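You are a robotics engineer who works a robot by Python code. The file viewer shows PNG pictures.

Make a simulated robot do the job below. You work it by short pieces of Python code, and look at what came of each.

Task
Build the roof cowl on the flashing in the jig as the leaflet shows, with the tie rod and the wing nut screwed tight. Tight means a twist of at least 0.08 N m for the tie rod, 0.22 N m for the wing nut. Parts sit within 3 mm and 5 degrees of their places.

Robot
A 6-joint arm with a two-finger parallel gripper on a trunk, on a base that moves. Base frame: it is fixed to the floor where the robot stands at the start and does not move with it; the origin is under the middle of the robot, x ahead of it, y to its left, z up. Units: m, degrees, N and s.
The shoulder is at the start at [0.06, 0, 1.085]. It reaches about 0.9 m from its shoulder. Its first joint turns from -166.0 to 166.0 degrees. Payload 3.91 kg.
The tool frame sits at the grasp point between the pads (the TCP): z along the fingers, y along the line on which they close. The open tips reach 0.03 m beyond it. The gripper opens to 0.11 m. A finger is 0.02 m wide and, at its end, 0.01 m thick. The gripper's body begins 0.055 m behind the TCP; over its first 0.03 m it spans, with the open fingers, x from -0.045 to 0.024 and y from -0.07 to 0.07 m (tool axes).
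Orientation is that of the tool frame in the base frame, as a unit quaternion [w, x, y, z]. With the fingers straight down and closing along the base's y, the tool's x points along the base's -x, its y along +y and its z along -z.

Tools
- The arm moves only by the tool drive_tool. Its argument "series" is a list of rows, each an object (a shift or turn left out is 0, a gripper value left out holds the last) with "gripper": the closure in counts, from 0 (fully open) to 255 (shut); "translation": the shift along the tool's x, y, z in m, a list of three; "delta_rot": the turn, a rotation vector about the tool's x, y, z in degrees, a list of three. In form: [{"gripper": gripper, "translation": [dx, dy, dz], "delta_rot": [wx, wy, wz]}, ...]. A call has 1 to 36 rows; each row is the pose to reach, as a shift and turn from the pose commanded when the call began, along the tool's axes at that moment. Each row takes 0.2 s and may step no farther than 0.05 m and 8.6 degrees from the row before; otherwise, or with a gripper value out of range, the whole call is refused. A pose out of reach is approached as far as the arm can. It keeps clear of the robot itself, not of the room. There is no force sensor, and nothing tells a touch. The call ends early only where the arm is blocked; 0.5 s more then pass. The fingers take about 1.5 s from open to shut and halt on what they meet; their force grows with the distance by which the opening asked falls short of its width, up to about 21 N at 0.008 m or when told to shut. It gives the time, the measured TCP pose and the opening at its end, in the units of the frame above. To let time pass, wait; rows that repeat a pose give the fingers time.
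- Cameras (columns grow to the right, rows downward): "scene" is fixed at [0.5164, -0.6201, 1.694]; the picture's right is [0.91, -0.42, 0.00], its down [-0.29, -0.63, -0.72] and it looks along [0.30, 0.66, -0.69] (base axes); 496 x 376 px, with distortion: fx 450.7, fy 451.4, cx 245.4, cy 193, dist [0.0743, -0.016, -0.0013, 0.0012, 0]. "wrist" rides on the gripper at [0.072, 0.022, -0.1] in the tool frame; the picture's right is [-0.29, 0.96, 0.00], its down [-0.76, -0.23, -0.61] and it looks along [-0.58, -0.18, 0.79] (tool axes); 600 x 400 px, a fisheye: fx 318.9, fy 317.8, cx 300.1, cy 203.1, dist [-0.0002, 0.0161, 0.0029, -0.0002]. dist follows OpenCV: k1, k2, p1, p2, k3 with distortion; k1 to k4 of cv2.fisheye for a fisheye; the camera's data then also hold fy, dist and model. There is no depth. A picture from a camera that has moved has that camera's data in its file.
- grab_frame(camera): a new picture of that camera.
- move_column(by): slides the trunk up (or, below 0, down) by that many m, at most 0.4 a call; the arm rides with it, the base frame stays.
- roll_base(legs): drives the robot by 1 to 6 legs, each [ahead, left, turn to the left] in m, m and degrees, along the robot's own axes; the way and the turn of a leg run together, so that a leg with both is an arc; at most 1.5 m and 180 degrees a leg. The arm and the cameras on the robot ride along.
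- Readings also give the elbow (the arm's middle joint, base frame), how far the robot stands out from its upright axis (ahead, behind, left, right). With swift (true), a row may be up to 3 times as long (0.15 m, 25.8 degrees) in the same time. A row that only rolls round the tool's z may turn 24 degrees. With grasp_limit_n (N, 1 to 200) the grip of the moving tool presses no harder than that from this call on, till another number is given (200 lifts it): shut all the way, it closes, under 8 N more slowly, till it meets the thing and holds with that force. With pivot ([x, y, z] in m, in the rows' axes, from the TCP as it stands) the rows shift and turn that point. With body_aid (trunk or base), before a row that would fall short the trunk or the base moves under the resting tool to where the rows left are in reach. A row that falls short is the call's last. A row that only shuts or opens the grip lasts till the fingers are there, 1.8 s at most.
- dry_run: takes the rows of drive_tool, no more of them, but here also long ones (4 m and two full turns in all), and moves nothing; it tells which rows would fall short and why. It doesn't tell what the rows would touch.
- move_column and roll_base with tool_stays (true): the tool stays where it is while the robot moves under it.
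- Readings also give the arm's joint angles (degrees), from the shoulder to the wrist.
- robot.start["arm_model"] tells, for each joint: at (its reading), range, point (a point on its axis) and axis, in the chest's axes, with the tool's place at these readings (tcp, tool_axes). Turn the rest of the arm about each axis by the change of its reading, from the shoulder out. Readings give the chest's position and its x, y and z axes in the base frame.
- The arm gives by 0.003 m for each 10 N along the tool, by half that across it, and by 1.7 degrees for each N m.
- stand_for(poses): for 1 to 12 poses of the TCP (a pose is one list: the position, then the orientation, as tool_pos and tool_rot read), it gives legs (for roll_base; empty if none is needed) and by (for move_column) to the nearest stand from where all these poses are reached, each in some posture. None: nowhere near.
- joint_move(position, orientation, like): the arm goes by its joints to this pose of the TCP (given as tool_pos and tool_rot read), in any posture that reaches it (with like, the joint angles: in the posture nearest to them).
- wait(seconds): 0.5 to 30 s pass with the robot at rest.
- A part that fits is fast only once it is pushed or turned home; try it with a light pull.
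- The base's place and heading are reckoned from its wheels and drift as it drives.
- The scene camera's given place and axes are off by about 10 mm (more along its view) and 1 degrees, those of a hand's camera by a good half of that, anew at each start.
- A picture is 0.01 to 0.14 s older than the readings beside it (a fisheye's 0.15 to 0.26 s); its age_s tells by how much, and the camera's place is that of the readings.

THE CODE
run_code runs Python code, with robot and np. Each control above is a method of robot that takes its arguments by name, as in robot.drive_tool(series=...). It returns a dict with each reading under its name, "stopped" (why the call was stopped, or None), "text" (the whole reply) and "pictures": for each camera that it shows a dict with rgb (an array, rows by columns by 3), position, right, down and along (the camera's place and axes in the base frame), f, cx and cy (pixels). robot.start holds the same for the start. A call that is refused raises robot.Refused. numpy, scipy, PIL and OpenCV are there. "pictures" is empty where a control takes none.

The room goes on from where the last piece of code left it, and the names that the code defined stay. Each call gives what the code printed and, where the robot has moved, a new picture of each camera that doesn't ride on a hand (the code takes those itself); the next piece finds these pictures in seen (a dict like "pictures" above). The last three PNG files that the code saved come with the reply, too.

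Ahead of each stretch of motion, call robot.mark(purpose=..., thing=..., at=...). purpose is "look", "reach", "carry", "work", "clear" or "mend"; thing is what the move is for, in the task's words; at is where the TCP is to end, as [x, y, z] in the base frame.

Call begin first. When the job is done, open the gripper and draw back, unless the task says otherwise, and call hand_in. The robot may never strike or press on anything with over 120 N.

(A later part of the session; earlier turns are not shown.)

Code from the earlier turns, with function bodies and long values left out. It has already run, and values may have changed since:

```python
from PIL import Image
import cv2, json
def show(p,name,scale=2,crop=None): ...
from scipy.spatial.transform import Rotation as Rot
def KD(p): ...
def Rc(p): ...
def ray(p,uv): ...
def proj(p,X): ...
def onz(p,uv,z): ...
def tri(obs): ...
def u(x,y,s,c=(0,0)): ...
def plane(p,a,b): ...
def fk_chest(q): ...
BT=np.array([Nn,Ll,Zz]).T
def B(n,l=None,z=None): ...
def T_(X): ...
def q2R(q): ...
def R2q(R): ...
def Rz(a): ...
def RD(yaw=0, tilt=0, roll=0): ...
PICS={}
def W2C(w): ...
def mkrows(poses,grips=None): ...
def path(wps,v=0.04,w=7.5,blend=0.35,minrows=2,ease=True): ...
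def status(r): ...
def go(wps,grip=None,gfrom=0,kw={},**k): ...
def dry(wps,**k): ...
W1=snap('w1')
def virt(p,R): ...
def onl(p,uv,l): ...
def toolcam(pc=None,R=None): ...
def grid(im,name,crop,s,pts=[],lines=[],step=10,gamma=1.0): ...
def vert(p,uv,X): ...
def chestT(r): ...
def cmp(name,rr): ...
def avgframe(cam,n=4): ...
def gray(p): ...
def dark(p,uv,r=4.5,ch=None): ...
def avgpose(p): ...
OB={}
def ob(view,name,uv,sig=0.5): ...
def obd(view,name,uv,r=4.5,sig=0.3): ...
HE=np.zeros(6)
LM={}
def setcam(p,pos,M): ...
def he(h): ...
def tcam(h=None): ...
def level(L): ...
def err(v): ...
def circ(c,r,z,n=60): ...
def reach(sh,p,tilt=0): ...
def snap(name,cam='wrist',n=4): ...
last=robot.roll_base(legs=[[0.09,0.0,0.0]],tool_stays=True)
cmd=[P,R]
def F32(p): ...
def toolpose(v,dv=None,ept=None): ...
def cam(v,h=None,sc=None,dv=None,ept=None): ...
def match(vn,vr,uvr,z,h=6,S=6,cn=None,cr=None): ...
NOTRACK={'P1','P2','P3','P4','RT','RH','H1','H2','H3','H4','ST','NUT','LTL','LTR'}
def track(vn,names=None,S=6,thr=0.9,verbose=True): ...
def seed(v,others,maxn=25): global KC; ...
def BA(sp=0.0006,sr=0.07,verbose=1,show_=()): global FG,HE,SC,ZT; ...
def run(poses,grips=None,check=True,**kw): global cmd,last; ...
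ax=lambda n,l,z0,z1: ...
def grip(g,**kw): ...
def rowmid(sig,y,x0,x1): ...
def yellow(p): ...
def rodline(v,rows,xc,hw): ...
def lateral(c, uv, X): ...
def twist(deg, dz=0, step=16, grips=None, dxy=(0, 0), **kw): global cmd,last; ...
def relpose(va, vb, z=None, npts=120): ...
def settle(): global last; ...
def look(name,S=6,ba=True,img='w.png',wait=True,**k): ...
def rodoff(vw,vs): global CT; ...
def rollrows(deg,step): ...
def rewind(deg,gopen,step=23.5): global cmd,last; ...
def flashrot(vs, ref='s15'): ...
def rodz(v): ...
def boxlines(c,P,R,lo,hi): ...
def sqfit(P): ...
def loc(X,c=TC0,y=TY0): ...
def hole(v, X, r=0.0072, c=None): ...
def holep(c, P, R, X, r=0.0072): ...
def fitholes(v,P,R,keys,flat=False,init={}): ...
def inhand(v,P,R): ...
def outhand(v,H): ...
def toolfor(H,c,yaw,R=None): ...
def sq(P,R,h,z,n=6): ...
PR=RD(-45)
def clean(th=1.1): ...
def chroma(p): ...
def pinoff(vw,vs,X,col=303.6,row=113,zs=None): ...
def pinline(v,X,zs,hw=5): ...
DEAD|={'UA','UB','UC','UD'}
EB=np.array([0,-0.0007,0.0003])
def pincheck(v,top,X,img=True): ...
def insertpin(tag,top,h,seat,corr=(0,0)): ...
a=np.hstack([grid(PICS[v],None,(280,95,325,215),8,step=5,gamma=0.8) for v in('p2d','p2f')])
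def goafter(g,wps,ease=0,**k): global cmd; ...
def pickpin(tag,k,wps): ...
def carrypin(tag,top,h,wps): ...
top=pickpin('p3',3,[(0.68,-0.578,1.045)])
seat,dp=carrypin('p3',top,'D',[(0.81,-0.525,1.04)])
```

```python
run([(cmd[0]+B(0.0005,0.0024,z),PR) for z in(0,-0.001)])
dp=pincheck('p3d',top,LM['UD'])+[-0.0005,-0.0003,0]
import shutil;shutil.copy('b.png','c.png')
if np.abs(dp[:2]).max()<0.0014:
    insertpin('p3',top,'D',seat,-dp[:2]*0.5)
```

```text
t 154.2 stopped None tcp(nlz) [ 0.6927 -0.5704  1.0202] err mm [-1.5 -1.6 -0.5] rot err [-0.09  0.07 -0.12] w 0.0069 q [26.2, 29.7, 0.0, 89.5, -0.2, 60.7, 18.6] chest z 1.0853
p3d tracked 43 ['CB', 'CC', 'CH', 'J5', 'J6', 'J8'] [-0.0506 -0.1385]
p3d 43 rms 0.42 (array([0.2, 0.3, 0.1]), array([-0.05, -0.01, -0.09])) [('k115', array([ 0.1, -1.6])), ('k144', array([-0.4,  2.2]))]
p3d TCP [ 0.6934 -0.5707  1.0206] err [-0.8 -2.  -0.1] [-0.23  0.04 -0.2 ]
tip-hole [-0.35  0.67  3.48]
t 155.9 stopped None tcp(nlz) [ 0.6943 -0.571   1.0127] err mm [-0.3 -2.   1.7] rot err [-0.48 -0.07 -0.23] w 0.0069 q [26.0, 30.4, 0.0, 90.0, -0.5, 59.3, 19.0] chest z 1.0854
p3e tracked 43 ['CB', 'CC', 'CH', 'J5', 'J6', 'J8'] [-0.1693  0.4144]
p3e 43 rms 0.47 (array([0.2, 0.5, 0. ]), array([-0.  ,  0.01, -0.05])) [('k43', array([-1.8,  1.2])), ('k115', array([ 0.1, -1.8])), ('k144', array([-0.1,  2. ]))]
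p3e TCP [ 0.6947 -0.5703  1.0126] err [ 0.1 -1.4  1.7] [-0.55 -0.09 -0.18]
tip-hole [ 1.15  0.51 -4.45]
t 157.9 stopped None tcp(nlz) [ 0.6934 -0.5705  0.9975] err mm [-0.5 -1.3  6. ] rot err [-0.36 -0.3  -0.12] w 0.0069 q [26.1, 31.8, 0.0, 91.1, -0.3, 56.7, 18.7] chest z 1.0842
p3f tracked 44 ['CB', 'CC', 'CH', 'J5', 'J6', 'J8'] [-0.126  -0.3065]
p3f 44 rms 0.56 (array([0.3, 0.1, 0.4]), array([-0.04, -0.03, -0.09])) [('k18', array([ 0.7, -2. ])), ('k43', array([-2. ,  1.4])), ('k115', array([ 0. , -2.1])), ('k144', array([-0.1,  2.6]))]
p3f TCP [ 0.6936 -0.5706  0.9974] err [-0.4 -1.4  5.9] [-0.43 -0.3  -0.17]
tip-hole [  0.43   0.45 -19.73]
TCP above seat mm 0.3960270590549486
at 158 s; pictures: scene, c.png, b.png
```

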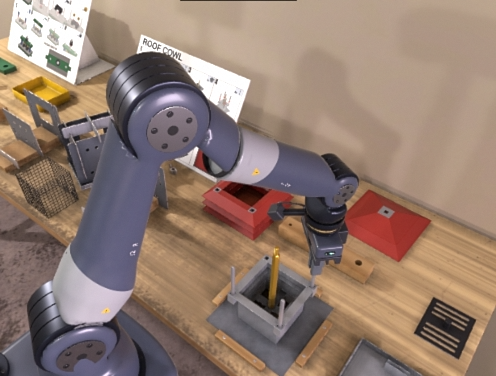

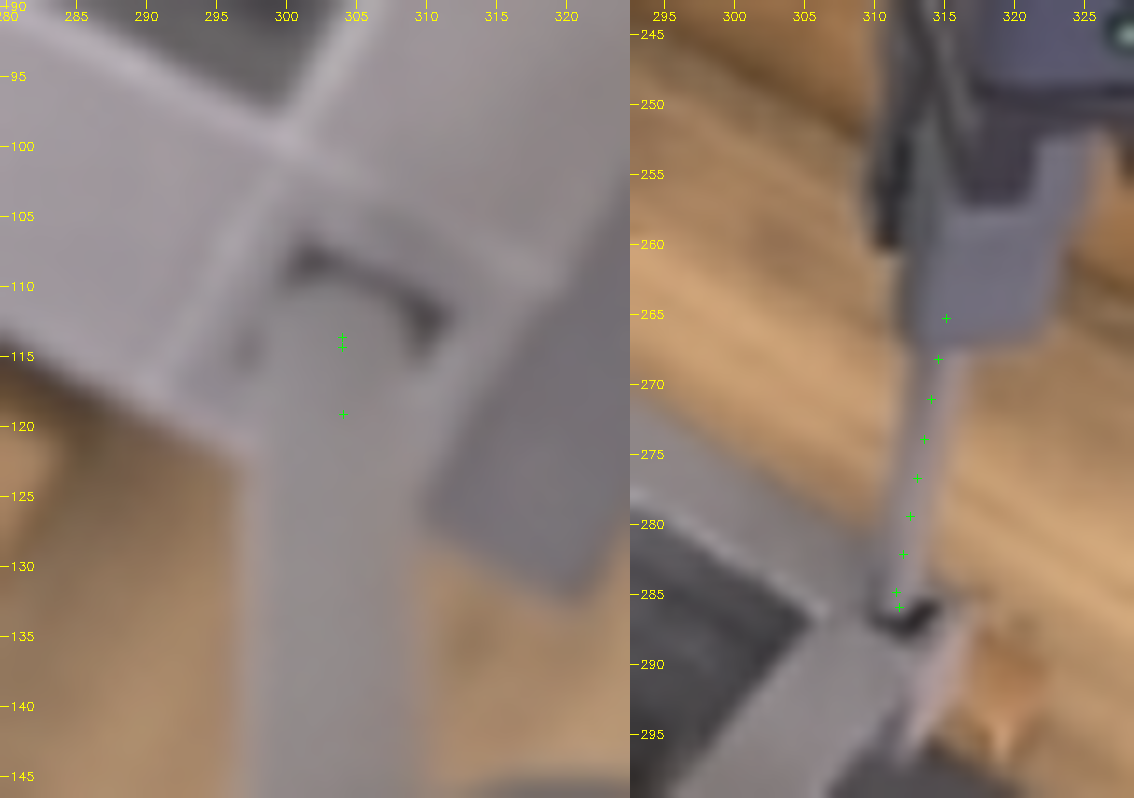

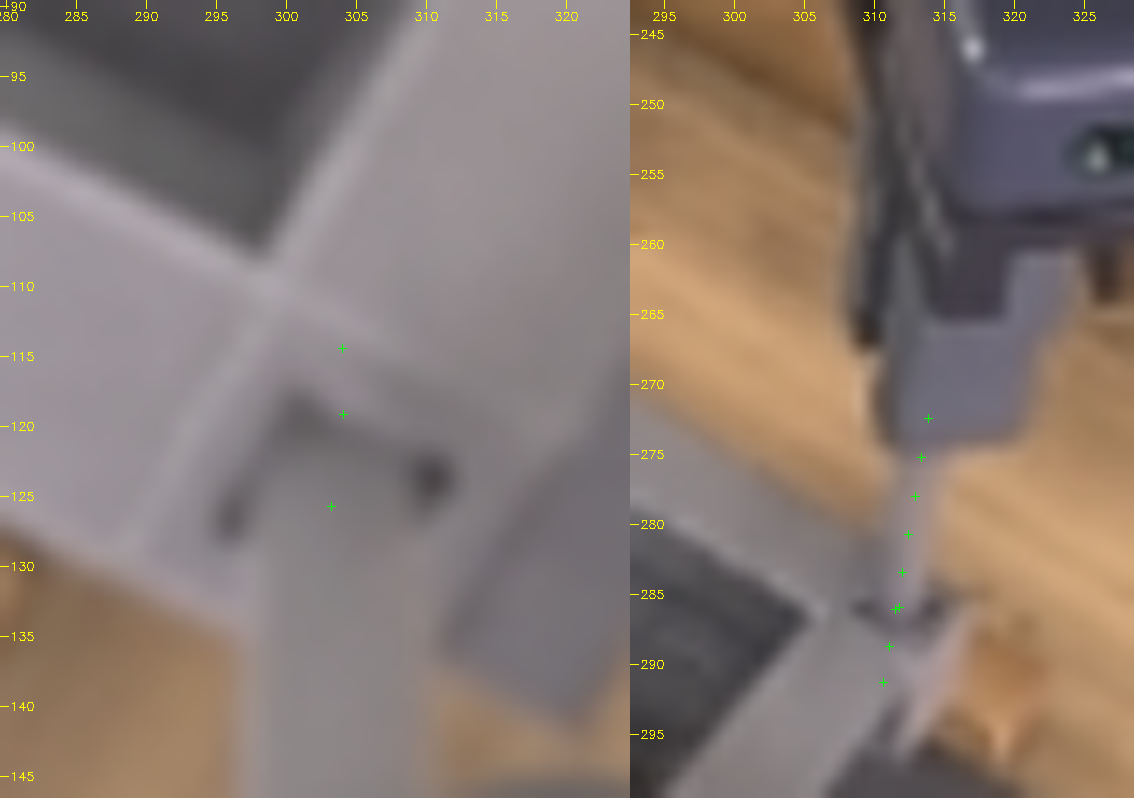

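```python
clean();BA(sr=0.12,verbose=0)
top=pickpin('p4',2,[])
seat,dp=carrypin('p4',top,'C',[(0.81,-0.46,1.04)])
```

```text
t 161.6 stopped None tcp(nlz) [ 0.8569 -0.4592  0.9305] err mm [-1.1  1.8 -1.7] rot err [ 0.14  0.18 -0.23] w 0.024 q [8.2, 53.9, 0.0, 64.7, 0.0, 61.4, 36.5] chest z 1.085
p4a tracked 33 ['CB', 'J5', 'J6', 'J7'] [-0.1132 -0.0263]
p4a 33 rms 0.28 (array([ 0.1,  0. , -0.3]), array([-0.05, -0.03, -0.01])) []
p4a TCP [ 0.857  -0.4597  0.9303] err [-1.   1.2 -1.9] [-0.04  0.05 -0.15]
top in tool [-0.002  -0.0007  0.0004]
t 162.8 stopped None tcp(nlz) [ 0.8566 -0.4593  0.93  ] err mm [-1.4  1.6 -2.2] rot err [ 0.14  0.18 -0.23] w 0.0072 q [8.2, 53.9, 0.0, 64.8, -0.1, 61.3, 36.5] chest z 1.085
p4b tracked 32 ['CB', 'J5', 'J6', 'J7'] [-0.2106 -0.3985]
p4b 32 rms 0.28 (array([ 0.2, -0.4, -0.5]), array([-0.06, -0.  ,  0.04])) []
p4b TCP [ 0.8568 -0.4597  0.9296] err [-1.2  1.2 -2.6] [-0.04  0.11 -0.14]
top in tool [-0.0022 -0.0005 -0.0003] pred row 209.92285380899938 dark row 212
t 165.8 stopped None tcp(nlz) [ 0.6927 -0.4553  1.0212] err mm [-1.5 -1.8  2.4] rot err [ 0.14  0.18 -0.23] w 0.0072 q [11.5, 24.5, 0.0, 97.2, -0.1, 58.4, 33.3] chest z 1.085
p4c tracked 42 ['CB', 'J1', 'J2', 'J5', 'LA', 'LD'] [0.4536 0.0127]
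p4c 42 rms 0.42 (array([-0.2, -0.3, -0.1]), array([0.03, 0.06, 0.01])) [('k56', array([ 0.6, -1.8])), ('k111', array([-0.2, -1.9]))]
p4c TCP [ 0.6922 -0.4568  1.0207] err [-2.  -3.3  1.9] [-0.03  0.15 -0.11]
tip-hole [-2.25 -2.61  6.49]
at 166 s; pictures: scene, a.png, b.png
```

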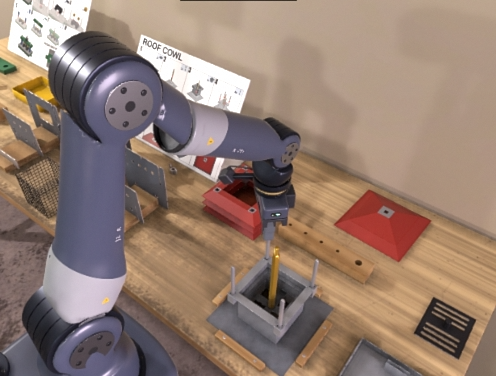

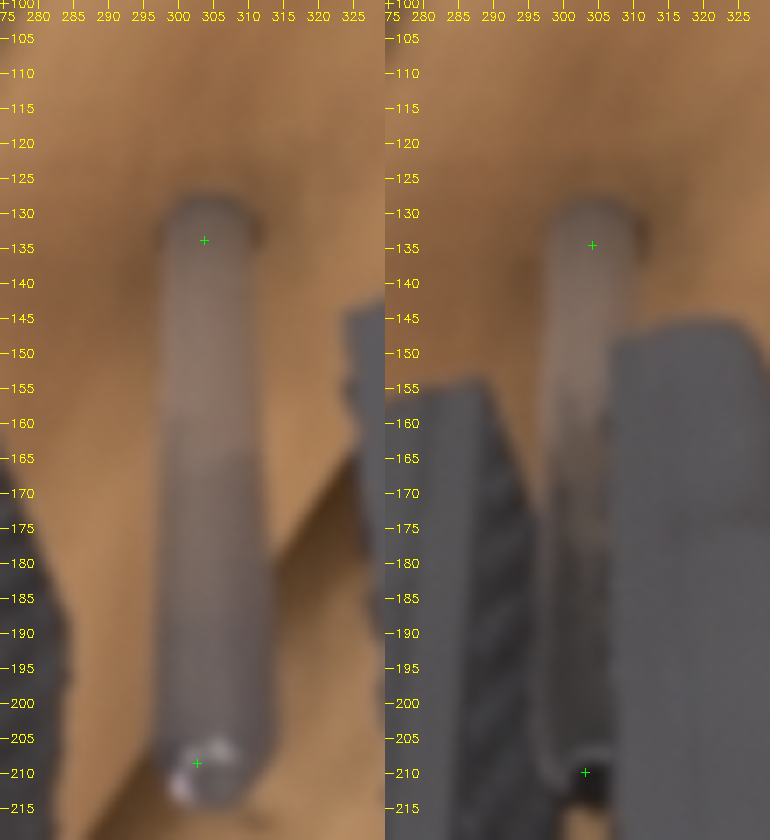

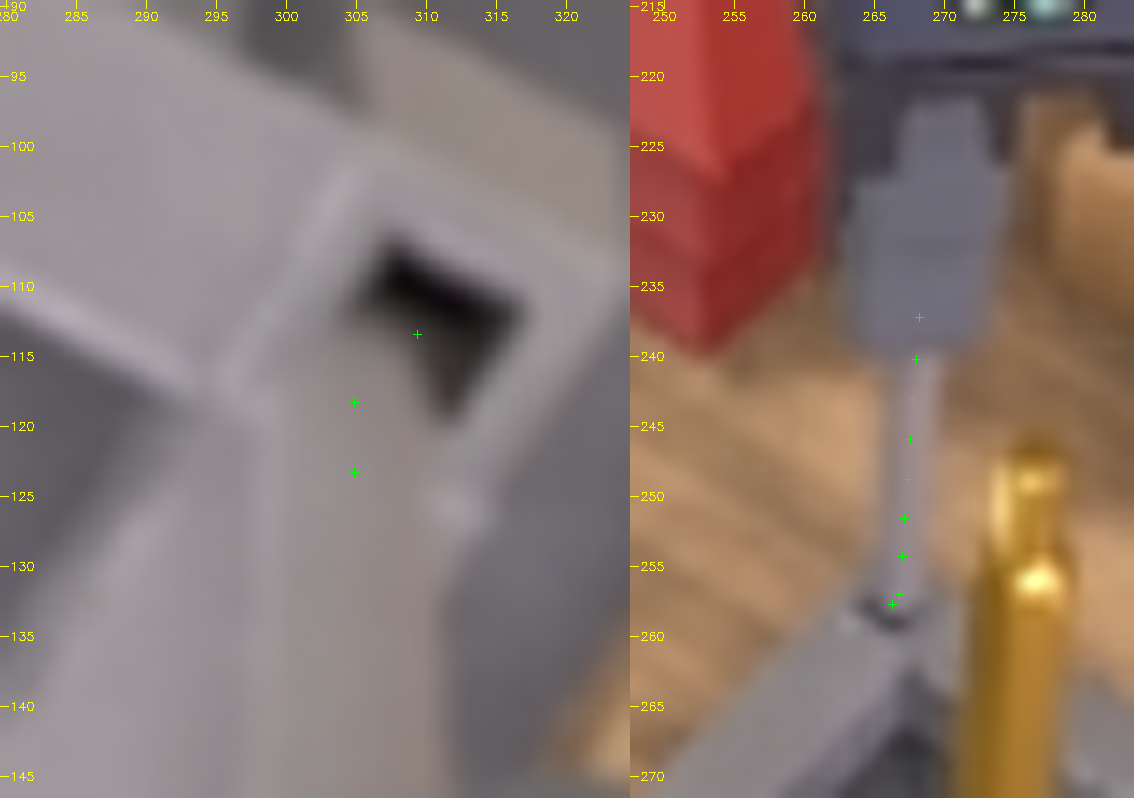

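```python
run([(cmd[0]+B(0.0016,0.0017,z),PR) for z in(-0.0005,-0.002)])
dp=pincheck('p4d',top,LM['UC'])
shutil.copy('b.png','c.png')
if np.abs(dp[:2]).max()<0.0014:
    insertpin('p4',top,'C',seat,-dp[:2]*0.5)
```

```text
t 166.9 stopped None tcp(nlz) [ 0.6943 -0.4527  1.0189] err mm [-1.4 -0.9  2.1] rot err [ 0.14  0.18 -0.23] w 0.0072 q [11.0, 25.0, 0.0, 97.0, -0.1, 58.1, 33.8] chest z 1.085
p4d tracked 42 ['CB', 'J1', 'J2', 'J5', 'LA', 'LD'] [-0.0484  0.0106]
p4d 42 rms 0.45 (array([ 0.3, -0.3, -0.5]), array([0.01, 0.04, 0.07])) [('k29', array([ 1.4, -1.1])), ('k56', array([ 0.4, -1.4])), ('k111', array([-0.1, -1.8]))]
p4d TCP [ 0.6939 -0.4539  1.0185] err [-1.8 -2.1  1.7] [-0.02  0.13 -0.09]
tip-hole [-0.47  0.31  4.3 ]
t 168.9 stopped None tcp(nlz) [ 0.6952 -0.4527  1.0087] err mm [-0.8 -0.7  0.6] rot err [-0.32 -0.05 -0.12] w 0.0072 q [10.8, 26.0, 0.0, 97.6, -0.3, 56.3, 34.1] chest z 1.0848
p4e tracked 42 ['CB', 'J1', 'J2', 'J5', 'LA', 'LD'] [ 0.3227 -0.0937]
p4e 42 rms 0.56 (array([-0.1, -0.5, -0.4]), array([-0.  ,  0.01,  0.01])) [('k56', array([ 0.9, -3.2])), ('k111', array([-0.1, -1.9]))]
p4e TCP [ 0.6947 -0.4537  1.0085] err [-1.3 -1.7  0.4] [-0.2  -0.09 -0.1 ]
tip-hole [ 0.72  0.19 -5.7 ]
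t 170.8 stopped None tcp(nlz) [ 0.6951 -0.4533  0.995 ] err mm [-0.5 -1.2  6.4] rot err [ 0.    0.   -0.23] w 0.0072 q [10.9, 27.6, 0.0, 98.3, 0.0, 54.0, 33.8] chest z 1.0855
p4f tracked 40 ['CB', 'J2', 'J5', 'LA', 'LD'] [0.0676 0.9005]
p4f 40 rms 0.43 (array([-0.3,  0.3, -0.7]), array([0.04, 0.05, 0.06])) [('k111', array([ 0.4, -1.8]))]
p4f TCP [ 0.6948 -0.4538  0.9944] err [-0.8 -1.7  5.9] [ 0.04 -0.   -0.08]
tip-hole [  0.65   0.5  -19.78]
TCP above seat mm 0.3651149812226029
at 171 s; pictures: scene, c.png, b.png
```

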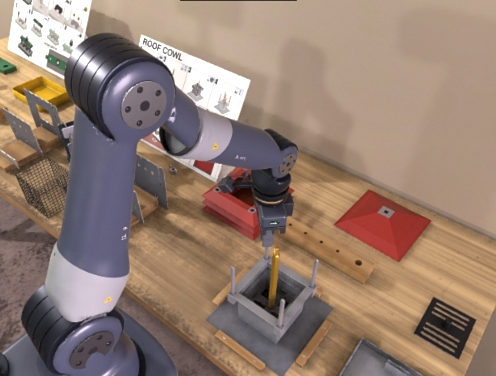

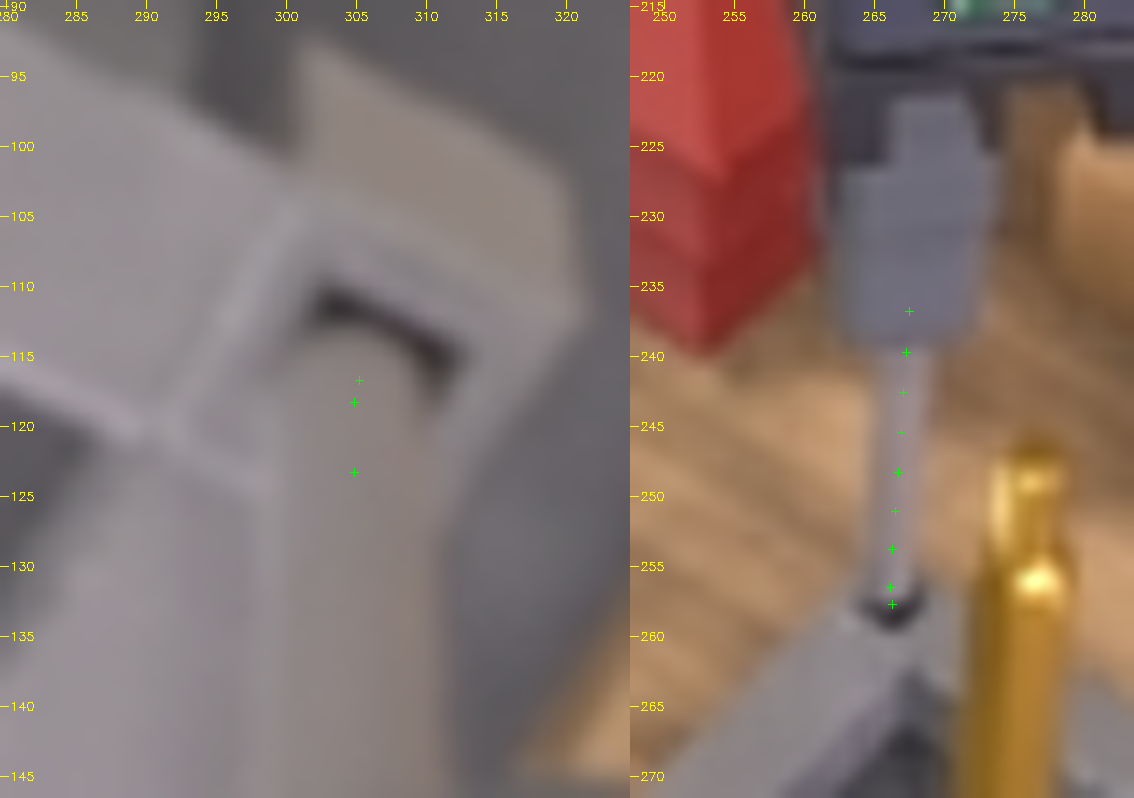

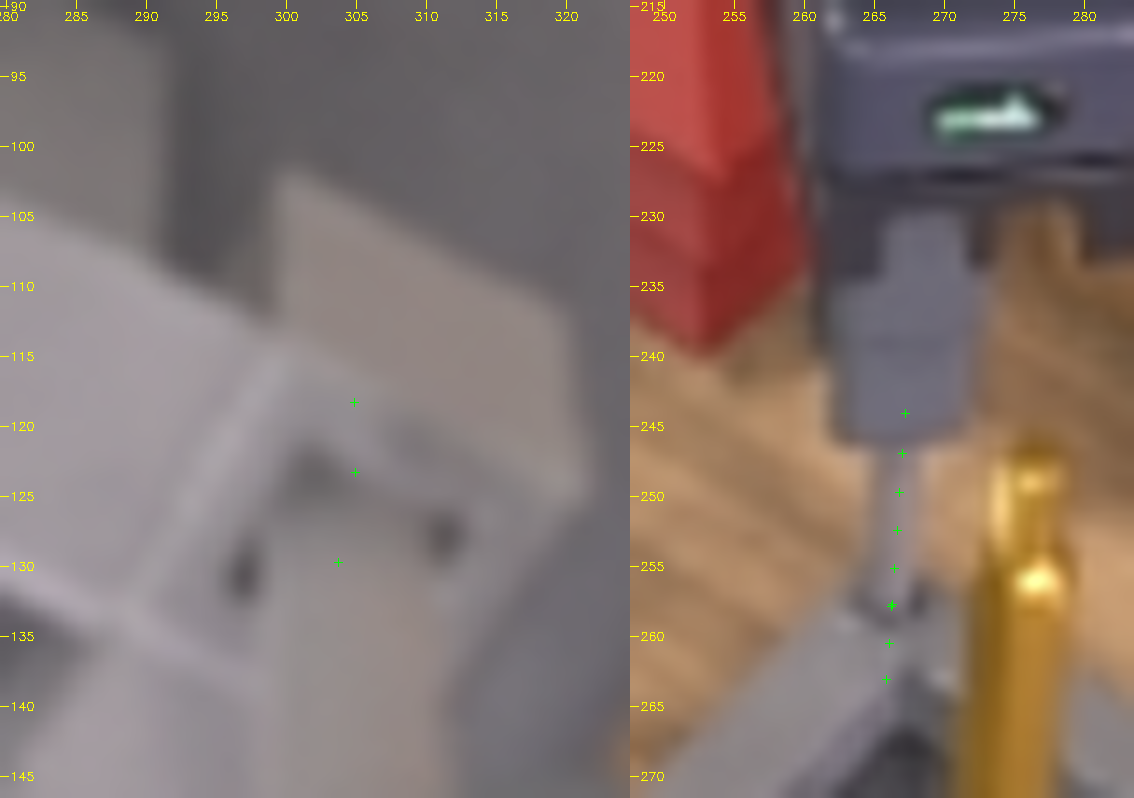

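```python
clean();BA(sr=0.12,verbose=1)
LC0,LY0,h=sqfit([LM['L'+k] for k in'ABCD']);print(LC0,LY0,h)
grid(PICS['t2'],'a.png',(295,40,600,275),4)
grid(PICS['t5'],'b.png',(470,0,600,200),6)
grid(PICS['v1'],'c.png',(280,15,455,170),7)
```

```text
HE mm [ 4.47  1.11 -4.99] deg [0.32 0.66 0.14] +- [0.13 0.11 0.91] [0.02 0.02 0.04] ZT 0.8188 0.0009 EPT {0: array([ 0.0005,  0.0003, -0.    ])} FG [0.0099 0.0301 0.0011]
[ 0.8698 -0.2753  0.8907] -1.7076459045382302 0.05788600176846654
at 171 s; pictures: a.png, b.png, c.png
```

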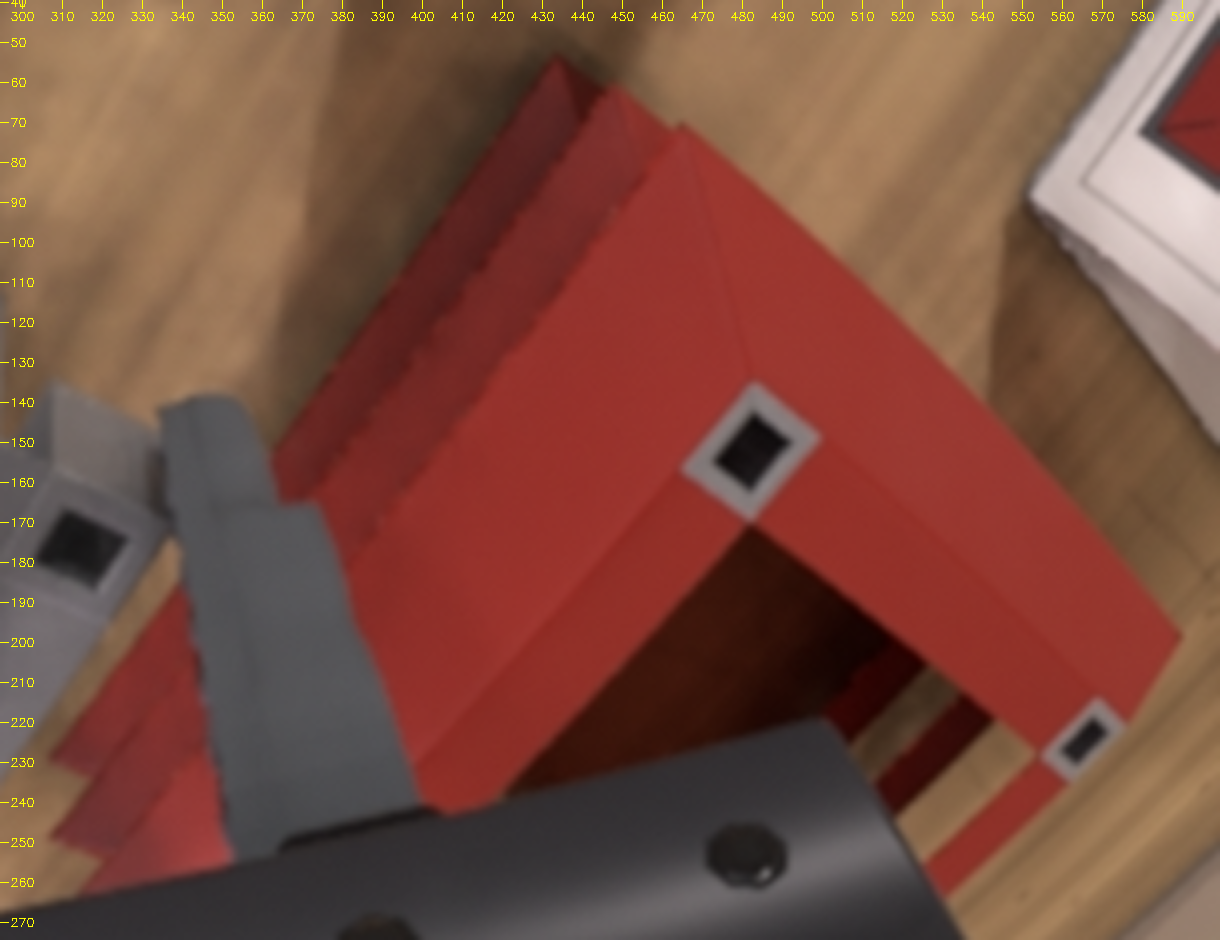

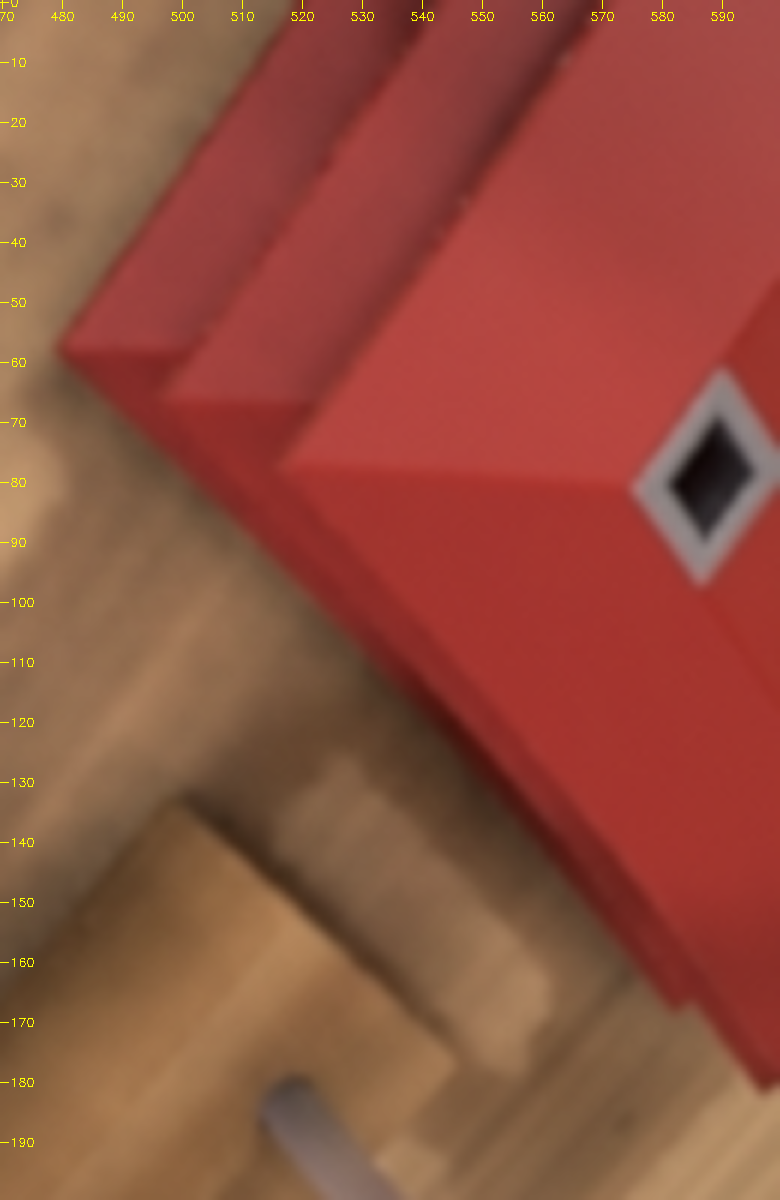

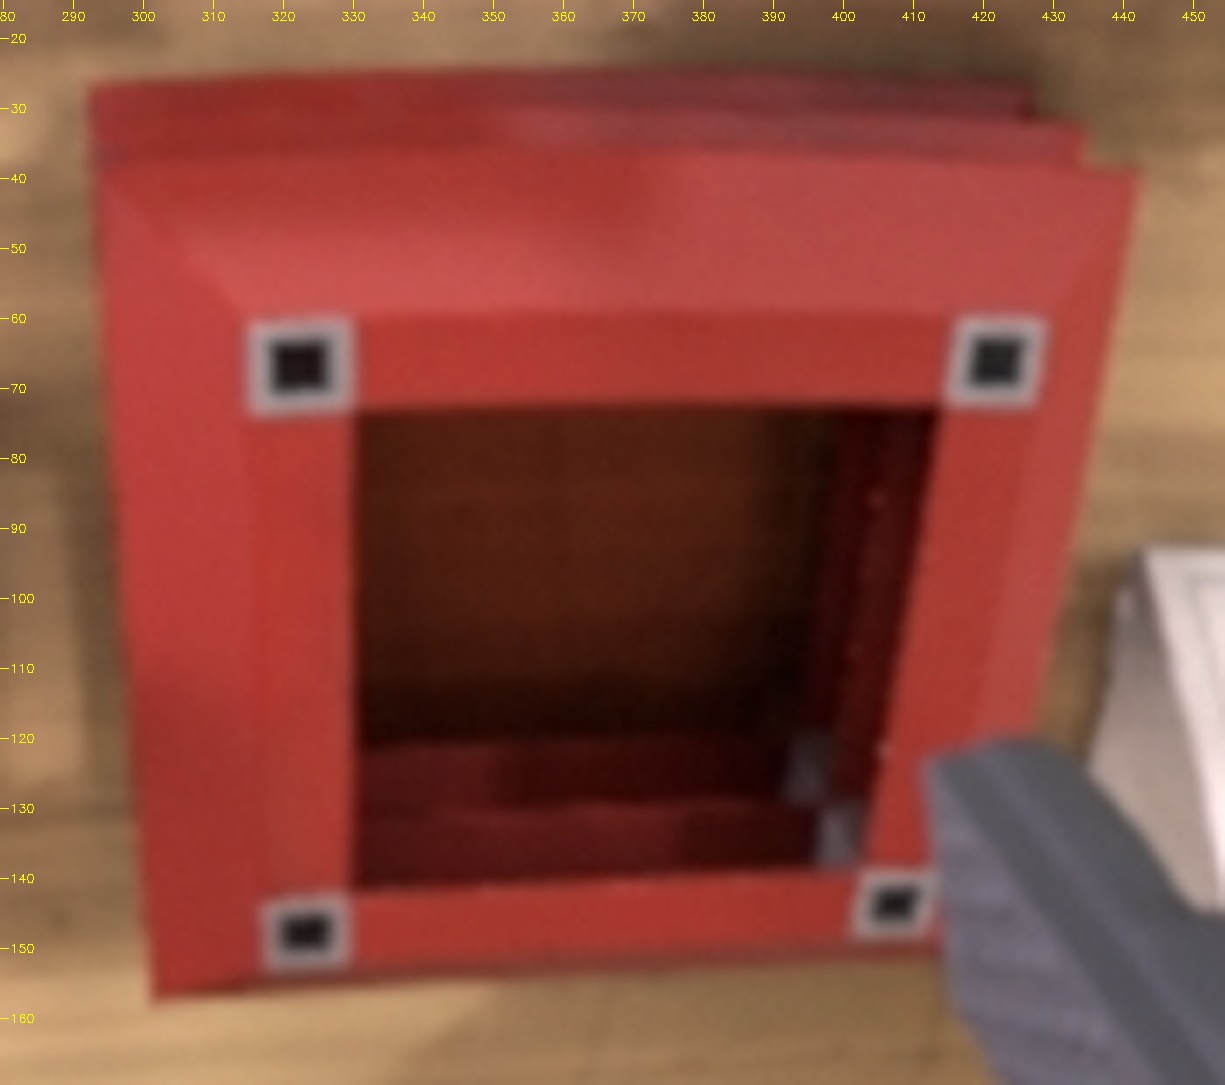

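```python
def tl(obs): 
    X,r=tri([(cam(v),np.array(q,float)) for v,q in obs]);return loc(X,LC0,LY0),[x.tolist() for x in r]
print('B3',tl([('t2',(464.5,69.5)),('v1',(442.8,39))]));print('B2',tl([('t2',(447.5,60.3)),('v1',(435,32.8))]));print('B1',tl([('t2',(434,52.5)),('v1',(427.5,27.3))]))
print('A3',tl([('t5',(515.3,77)),('v1',(293,38))]));print('A2',tl([('t5',(495.7,66.3)),('t2',(306,249))]));print('A1',tl([('t5',(478.5,57.8)),('v1',(291.8,27)),('t2',(306,230.5))]))
print('D3',tl([('t5',(597.2,182)),('v1',(301,158))]))
c=cam('t2')
for q in[(482,170),(483,134.5),(464.5,156),(500.5,148.5),(483.3,142.5),(492.5,150),(482,162.3),(472.8,155)]: print(loc(onz(c,q,LC0[2]),LC0,LY0))
print([loc(B(LM[k]),np.mean([LM['C'+j] for j in 'ABCD'],0),sqfit([LM['C'+j] for j in 'ABCD'])[1]) for k in('CA','CB','CC','CD','CH')],sqfit([LM['C'+j] for j in 'ABCD']))
```

```text
B3 (array([-0.0881,  0.0877, -0.0175]), [[0.5, 0.1], [-0.1, -0.3]])
B2 (array([-0.0879,  0.0875, -0.0409]), [[0.6, 0.1], [-0.1, -0.3]])
B1 (array([-0.0869,  0.088 , -0.0666]), [[0.5, 0.1], [-0.1, -0.3]])
A3 (array([-0.0879, -0.088 , -0.0189]), [[0.1, -0.5], [-0.2, 0.1]])
A2 (array([-0.0879, -0.0881, -0.0422]), [[-0.1, -0.1], [0.1, 0.1]])
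A1 (array([-0.0878, -0.0881, -0.0653]), [[0.7, 0.2], [-0.2, -0.3], [0.1, -0.2]])
D3 (array([ 0.1275, -0.0855, -0.066 ]), [[-1.0, 2.0], [1.4, -0.5]])
[-0.0494  0.0497  0.    ]
[-0.0655  0.066   0.    ]
[-0.066   0.0502  0.    ]
[-0.0492  0.0662  0.    ]
[-0.0618  0.0626  0.    ]
[-0.0532  0.0626  0.    ]
[-0.0532  0.0533  0.    ]
[-0.0619  0.0534  0.    ]
[array([-0.0923, -0.0924,  0.    ]), array([-0.0917,  0.0922, -0.0002]), array([0.0919, 0.092 , 0.0001]), array([ 0.0921, -0.0918,  0.    ]), array([-0.0002,  0.0002,  0.0405])] (array([ 1.0412, -0.5871,  0.8221]), np.float64(-3.2193294670740142), np.float64(0.09204504621683662))
at 171 s; pictures: none, as the robot has not moved
```

```python
def louvgrip(c,yaw,th,do):
    Mz=Rz(yaw);dm=do+0.021*np.sin(np.radians(25-th));R=RD(yaw,0,th)
    M=B(np.array(c)+Mz@[0,0.0688,-0.0095]);return M-R[:,2]*(0.03-dm),R
gP,gR=louvgrip(LC0,LY0,22,0.009)
vc=setcam(W1,gP+gR@he(HE)[0],gR@he(HE)[1]);print({k:proj(vc,B(LM['L'+k])).round() for k in 'ABCD'},T_(gP))
robot.mark(purpose='reach',thing='louvre',at=list(gP))
goafter(W2C(0.024),[(cmd[0]+[0,0,0.05],PR),(cmd[0]+B(0.01,0.03,0.075),RD(-38,0,4))],ease=0.0055,v=0.03)
p=look('q1',img=None);snap('sq1','scene')
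for k in 'ABCD': LM['V'+k]=LM['U'+k]*[1,1,0]+[0,0,0.9944]
grid(p,'a.png',(100,0,450,300),4,proj(cam('q1'),[B(LM[a+k]) for k in 'ABCD' for a in 'UV']))
grid(PICS['sq1'],'b.png',(215,225,335,345),9,proj(cam('sq1'),[B(LM[a+k]) for k in 'ABCD' for a in 'UV']))
```

```text
{'A': array([ 92., 122.]), 'B': array([225.,  75.]), 'C': array([309., 272.]), 'D': array([175., 251.])} [ 0.8721 -0.1991  0.8997]
t 173.9 stopped None tcp(nlz) [ 0.7039 -0.4231  1.0662] err mm [-1.6 -1.   2.6] rot err [ 0.06 -0.07  0.04] w 0.024 q [4.7, 22.6, 0.0, 91.0, -3.6, 68.6, 34.2] chest z 1.0848
q1 tracked 45 ['CB', 'J1', 'J2', 'J5', 'LA', 'LD'] [-0.4642  0.4306]
q1 45 rms 0.42 (array([ 0.6,  0.4, -0.1]), array([0.1 , 0.06, 0.  ])) []
q1 TCP [ 0.7044 -0.4237  1.0658] err [-1.1 -1.6  2.2] [0.13 0.   0.07]
at 174 s; pictures: scene, a.png, b.png
```

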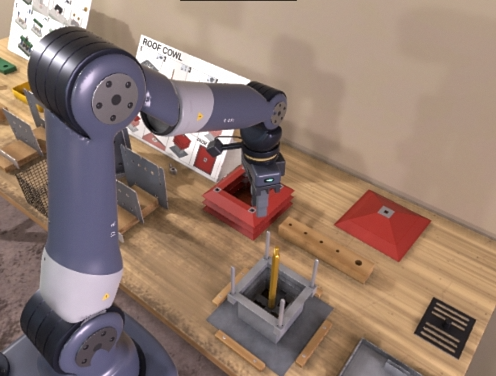

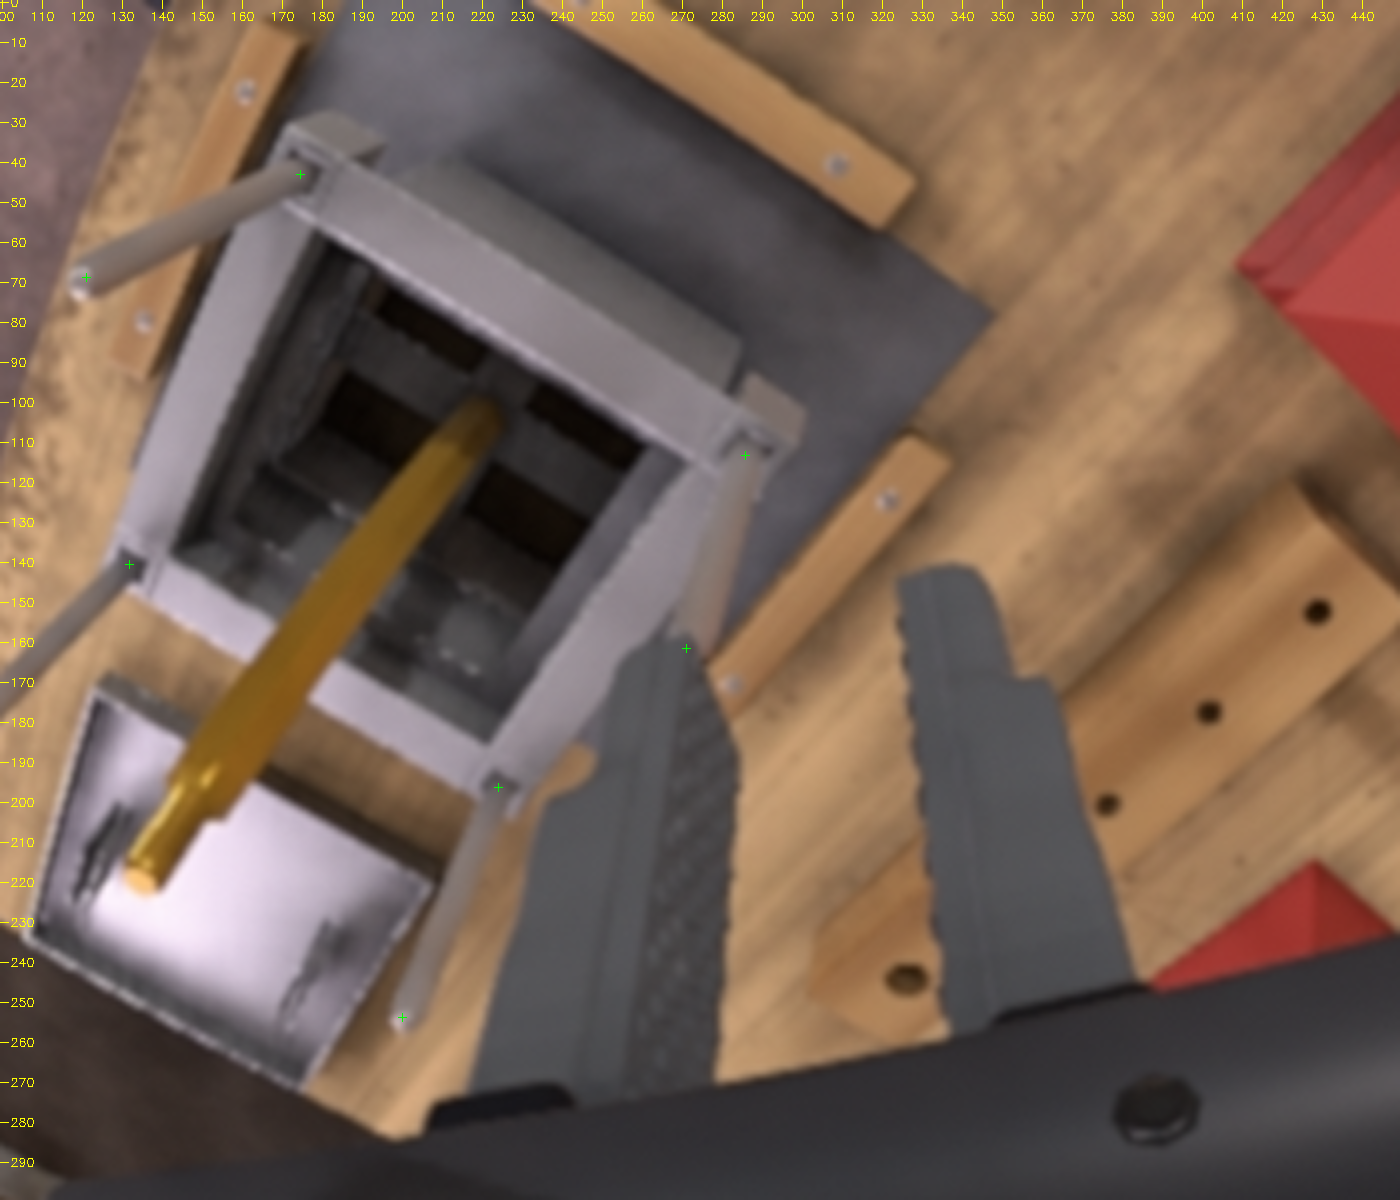

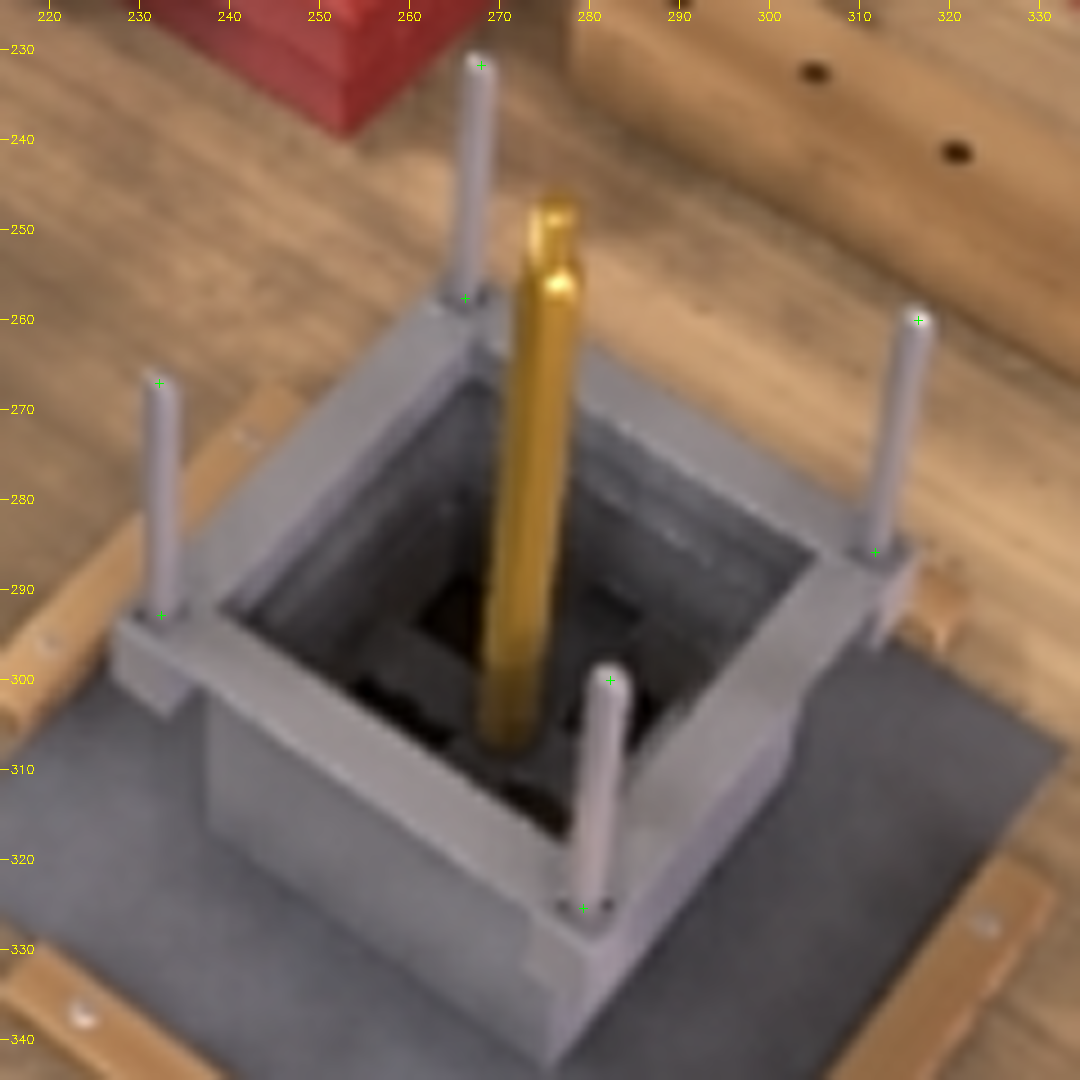

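```python
ob('q1','VB',(119.3,70),0.4);ob('q1','VD',(199.8,254.3),0.4);ob('q1','ROD',(135,219.8),0.4)
for k,q in dict(VB=(232.2,266.6),VD=(316.6,259.8),VA=(282.2,299.6),VC=(267.8,231.3),ROD=(276.3,247.3)).items(): ob('sq1',k,q,0.4)
NOTRACK|={'VA','VB','VC','VD','ROD'}
for k,q in dict(N1=(429,152.3),N2=(402,177.5),N3=(376.3,200.3),N0=(326.3,244)).items(): obd('q1',k,q,5.5 if k=='N0' else 4.5)
for k,q in dict(N1=(305,232.7),N2=(320.8,241.5)).items(): pass
for k in('N1','N2','N3','N0'): LM[k]=T_(onz(cam('q1'),OB[('q1',k)][0],0.8542))
for k,q in dict(J3=(245,-0.5),J4=(309.3,40.8),J5=(321.8,124.5),J6=(282.8,170.5)).items():
    if q[1]>3: ob('q1',k,q,0.4)
BA(sr=0.12,verbose=0,show_=('q1','sq1'));print({k:LM[k] for k in('VB','VD','ROD','UB','UD','N1','N2','N3','N0')})
go([(B(0.84,-0.22,1.0),RD(-10,0,18)),(gP-gR[:,2]*0.05,gR),(gP-gR[:,2]*0.022,gR)],grip=W2C(0.06),v=0.035)
p=look('l1a');Po,Ro=fitholes('l1a',B(LC0),BT@Rz(LY0),'ABD',flat=True)
```

```text
q1 50 rms 0.41 (array([ 0.4,  0.5, -0.1]), array([0.09, 0.04, 0.01])) []
sq1 3 rms 0.23  []
{'VB': array([ 0.5806, -0.4549,  0.9962]), 'VD': array([ 0.6945, -0.5721,  0.9951]), 'ROD': array([ 0.6391, -0.514 ,  1.0422]), 'UB': array([ 0.5807, -0.4547,  0.9104]), 'UD': array([ 0.6947, -0.5723,  0.9107]), 'N1': array([ 0.8589, -0.416 ,  0.8542]), 'N2': array([ 0.8584, -0.4611,  0.8542]), 'N3': array([ 0.8576, -0.5058,  0.8542]), 'N0': array([ 0.8557, -0.6045,  0.8542])}
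t 177.7 stopped None tcp(nlz) [ 0.8738 -0.1904  0.9176] err mm [ 1.5  0.5 -2.5] rot err [-0.12 -0.04 -0.02] w 0.06 q [-25.1, 66.5, 0.0, 44.2, -20.0, 80.0, 31.7] chest z 1.0834
l1a tracked 21 ['G2', 'J6', 'LA', 'LC', 'LD', 'LFR', 'N2'] [-0.0295 -0.4133]
l1a 21 rms 0.6 (array([ 0.6, -0. ,  0.2]), array([ 0.03,  0.08, -0.05])) [('k56', array([ 1.5, -0.3])), ('k62', array([1.3, 2.4]))]
l1a TCP [ 0.8739 -0.1907  0.9186] err [ 1.5  0.1 -1.5] [-0.09  0.08 -0.07]
l1a object at [ 0.8701 -0.2754  0.8907] tilt/yaw [-0.01  0.   -1.94] res [ 0.01 -0.3  -0.1   0.11  0.16  0.16]
at 178 s; pictures: scene, w.png
```

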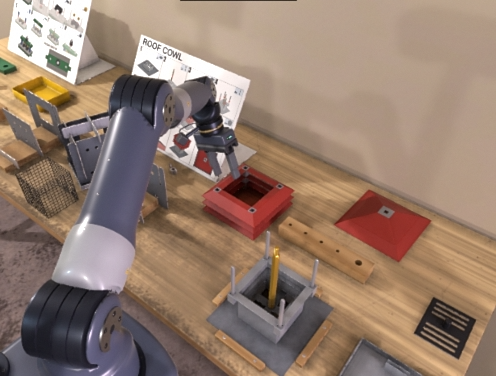

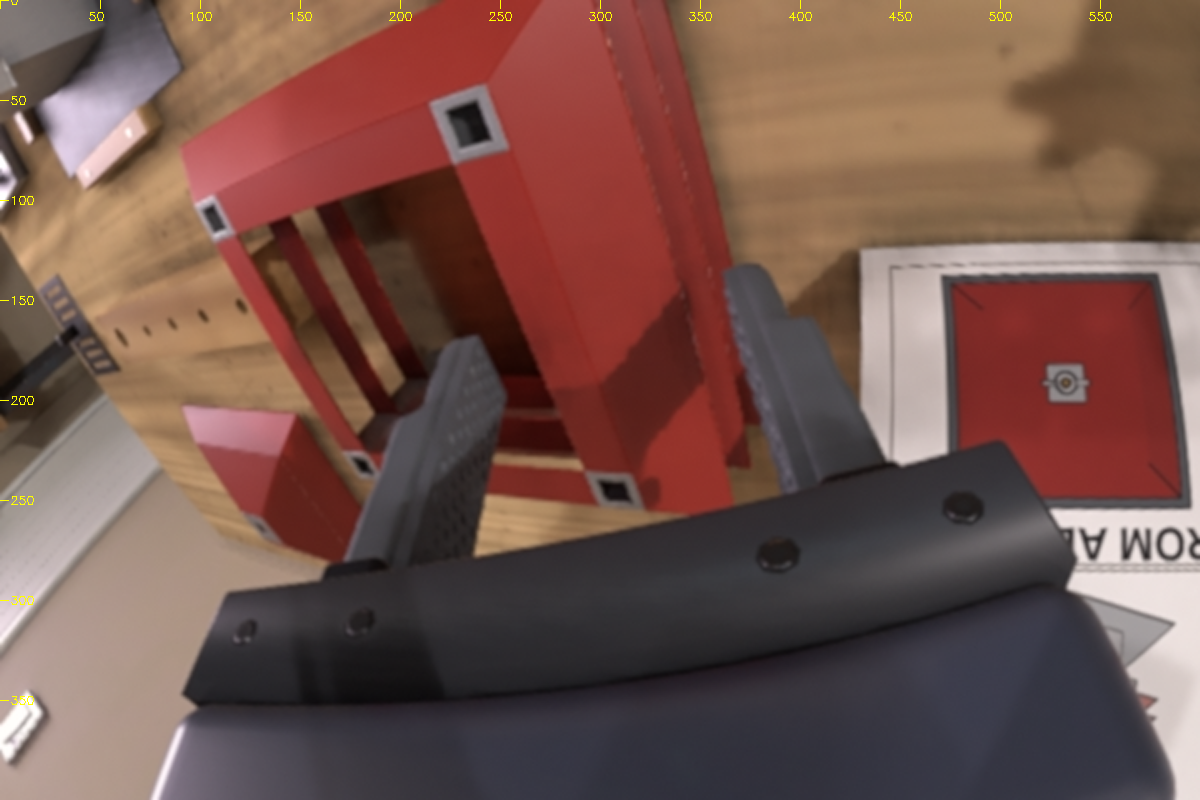

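```python
clean()
gP,gR=louvgrip(T_(Po),-1.9,22,0.009);e=err('l1a')[0]
go([(gP-B(e*0.4),gR)],v=0.012)
grip(255);print('w',last['grip_width'])
DEAD|={'LA','LB','LC','LD'}
p=look('l1b',img='a.png');Po,Ro=fitholes('l1b',Po,Ro,'ABD');H0=inhand('l1b',Po,Ro)
assert 0.037<last['grip_width']<0.046
robot.mark(purpose='carry',thing='louvre',at=list(B(0.639,-0.437,0.944)))
go([(cmd[0]+[0,0,0.05],cmd[1])],v=0.02)
p=look('l1c');Po,Ro=fitholes('l1c',*outhand('l1c',H0),'ABD');H=inhand('l1c',Po,Ro);print(H[0]-H0[0],np.degrees(Rot.from_matrix(H[1]@H0[1].T).as_rotvec()))
```

```text
t 179.4 stopped None tcp(nlz) [ 0.8714 -0.2007  0.9008] err mm [-0.7 -1.5  0.5] rot err [-0.12 -0.04  0.17] w 0.06 q [-24.3, 67.3, 0.0, 46.2, -20.3, 77.2, 32.0] chest z 1.0834
t 180.6 stopped None tcp(nlz) [ 0.8707 -0.2005  0.9007] err mm [-1.3 -1.3  0.4] rot err [-0.04 -0.18  0.2 ] w 0.0415 q [-24.4, 67.1, 0.0, 46.6, -20.3, 76.9, 32.2] chest z 1.0834
w 0.0415
l1b tracked 14 ['G2', 'J6', 'LFR', 'N2'] [ 0.0478 -0.3242]
l1b 14 rms 0.72 (array([ 0.7, -0.2,  0.2]), array([ 0.01,  0.01, -0.08])) [('k62', array([1.3, 2.3])), ('k64', array([ 1.8, -0.2])), ('k102', array([ 0.5, -1.4]))]
l1b TCP [ 0.8714 -0.2008  0.9007] err [-0.6 -1.6  0.5] [-0.01 -0.14  0.15]
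l1b object at [ 0.8697 -0.2783  0.8906] tilt/yaw [-0.19 -0.34 -1.9 ] res [-0. -0. -0.  0.  0. -0.]
t 182.6 stopped None tcp(nlz) [ 0.8726 -0.1991  0.95  ] err mm [ 0.5  0.1 -0.3] rot err [-0.13 -0.06  0.06] w 0.0415 q [-24.4, 63.2, 0.0, 45.2, -20.0, 82.0, 30.4] chest z 1.0834
l1c tracked 16 ['G2', 'J6', 'LFR', 'N1', 'N2'] [-0.238   0.0033]
l1c 16 rms 0.63 (array([ 0.5, -0.1,  0.1]), array([ 0.07,  0.02, -0.04])) [('k62', array([1.1, 2.6]))]
l1c TCP [ 0.8721 -0.2     0.9496] err [ 0.  -0.8 -0.6] [-0.05  0.01  0.03]
l1c object at [ 0.8701 -0.2774  0.9396] tilt/yaw [-0.17 -0.1  -1.99] res [ 0.  0.  0. -0. -0. -0.]
[ 0.      0.0002 -0.    ] [-0.059   0.079  -0.0592]
at 183 s; pictures: scene, a.png, w.png
```

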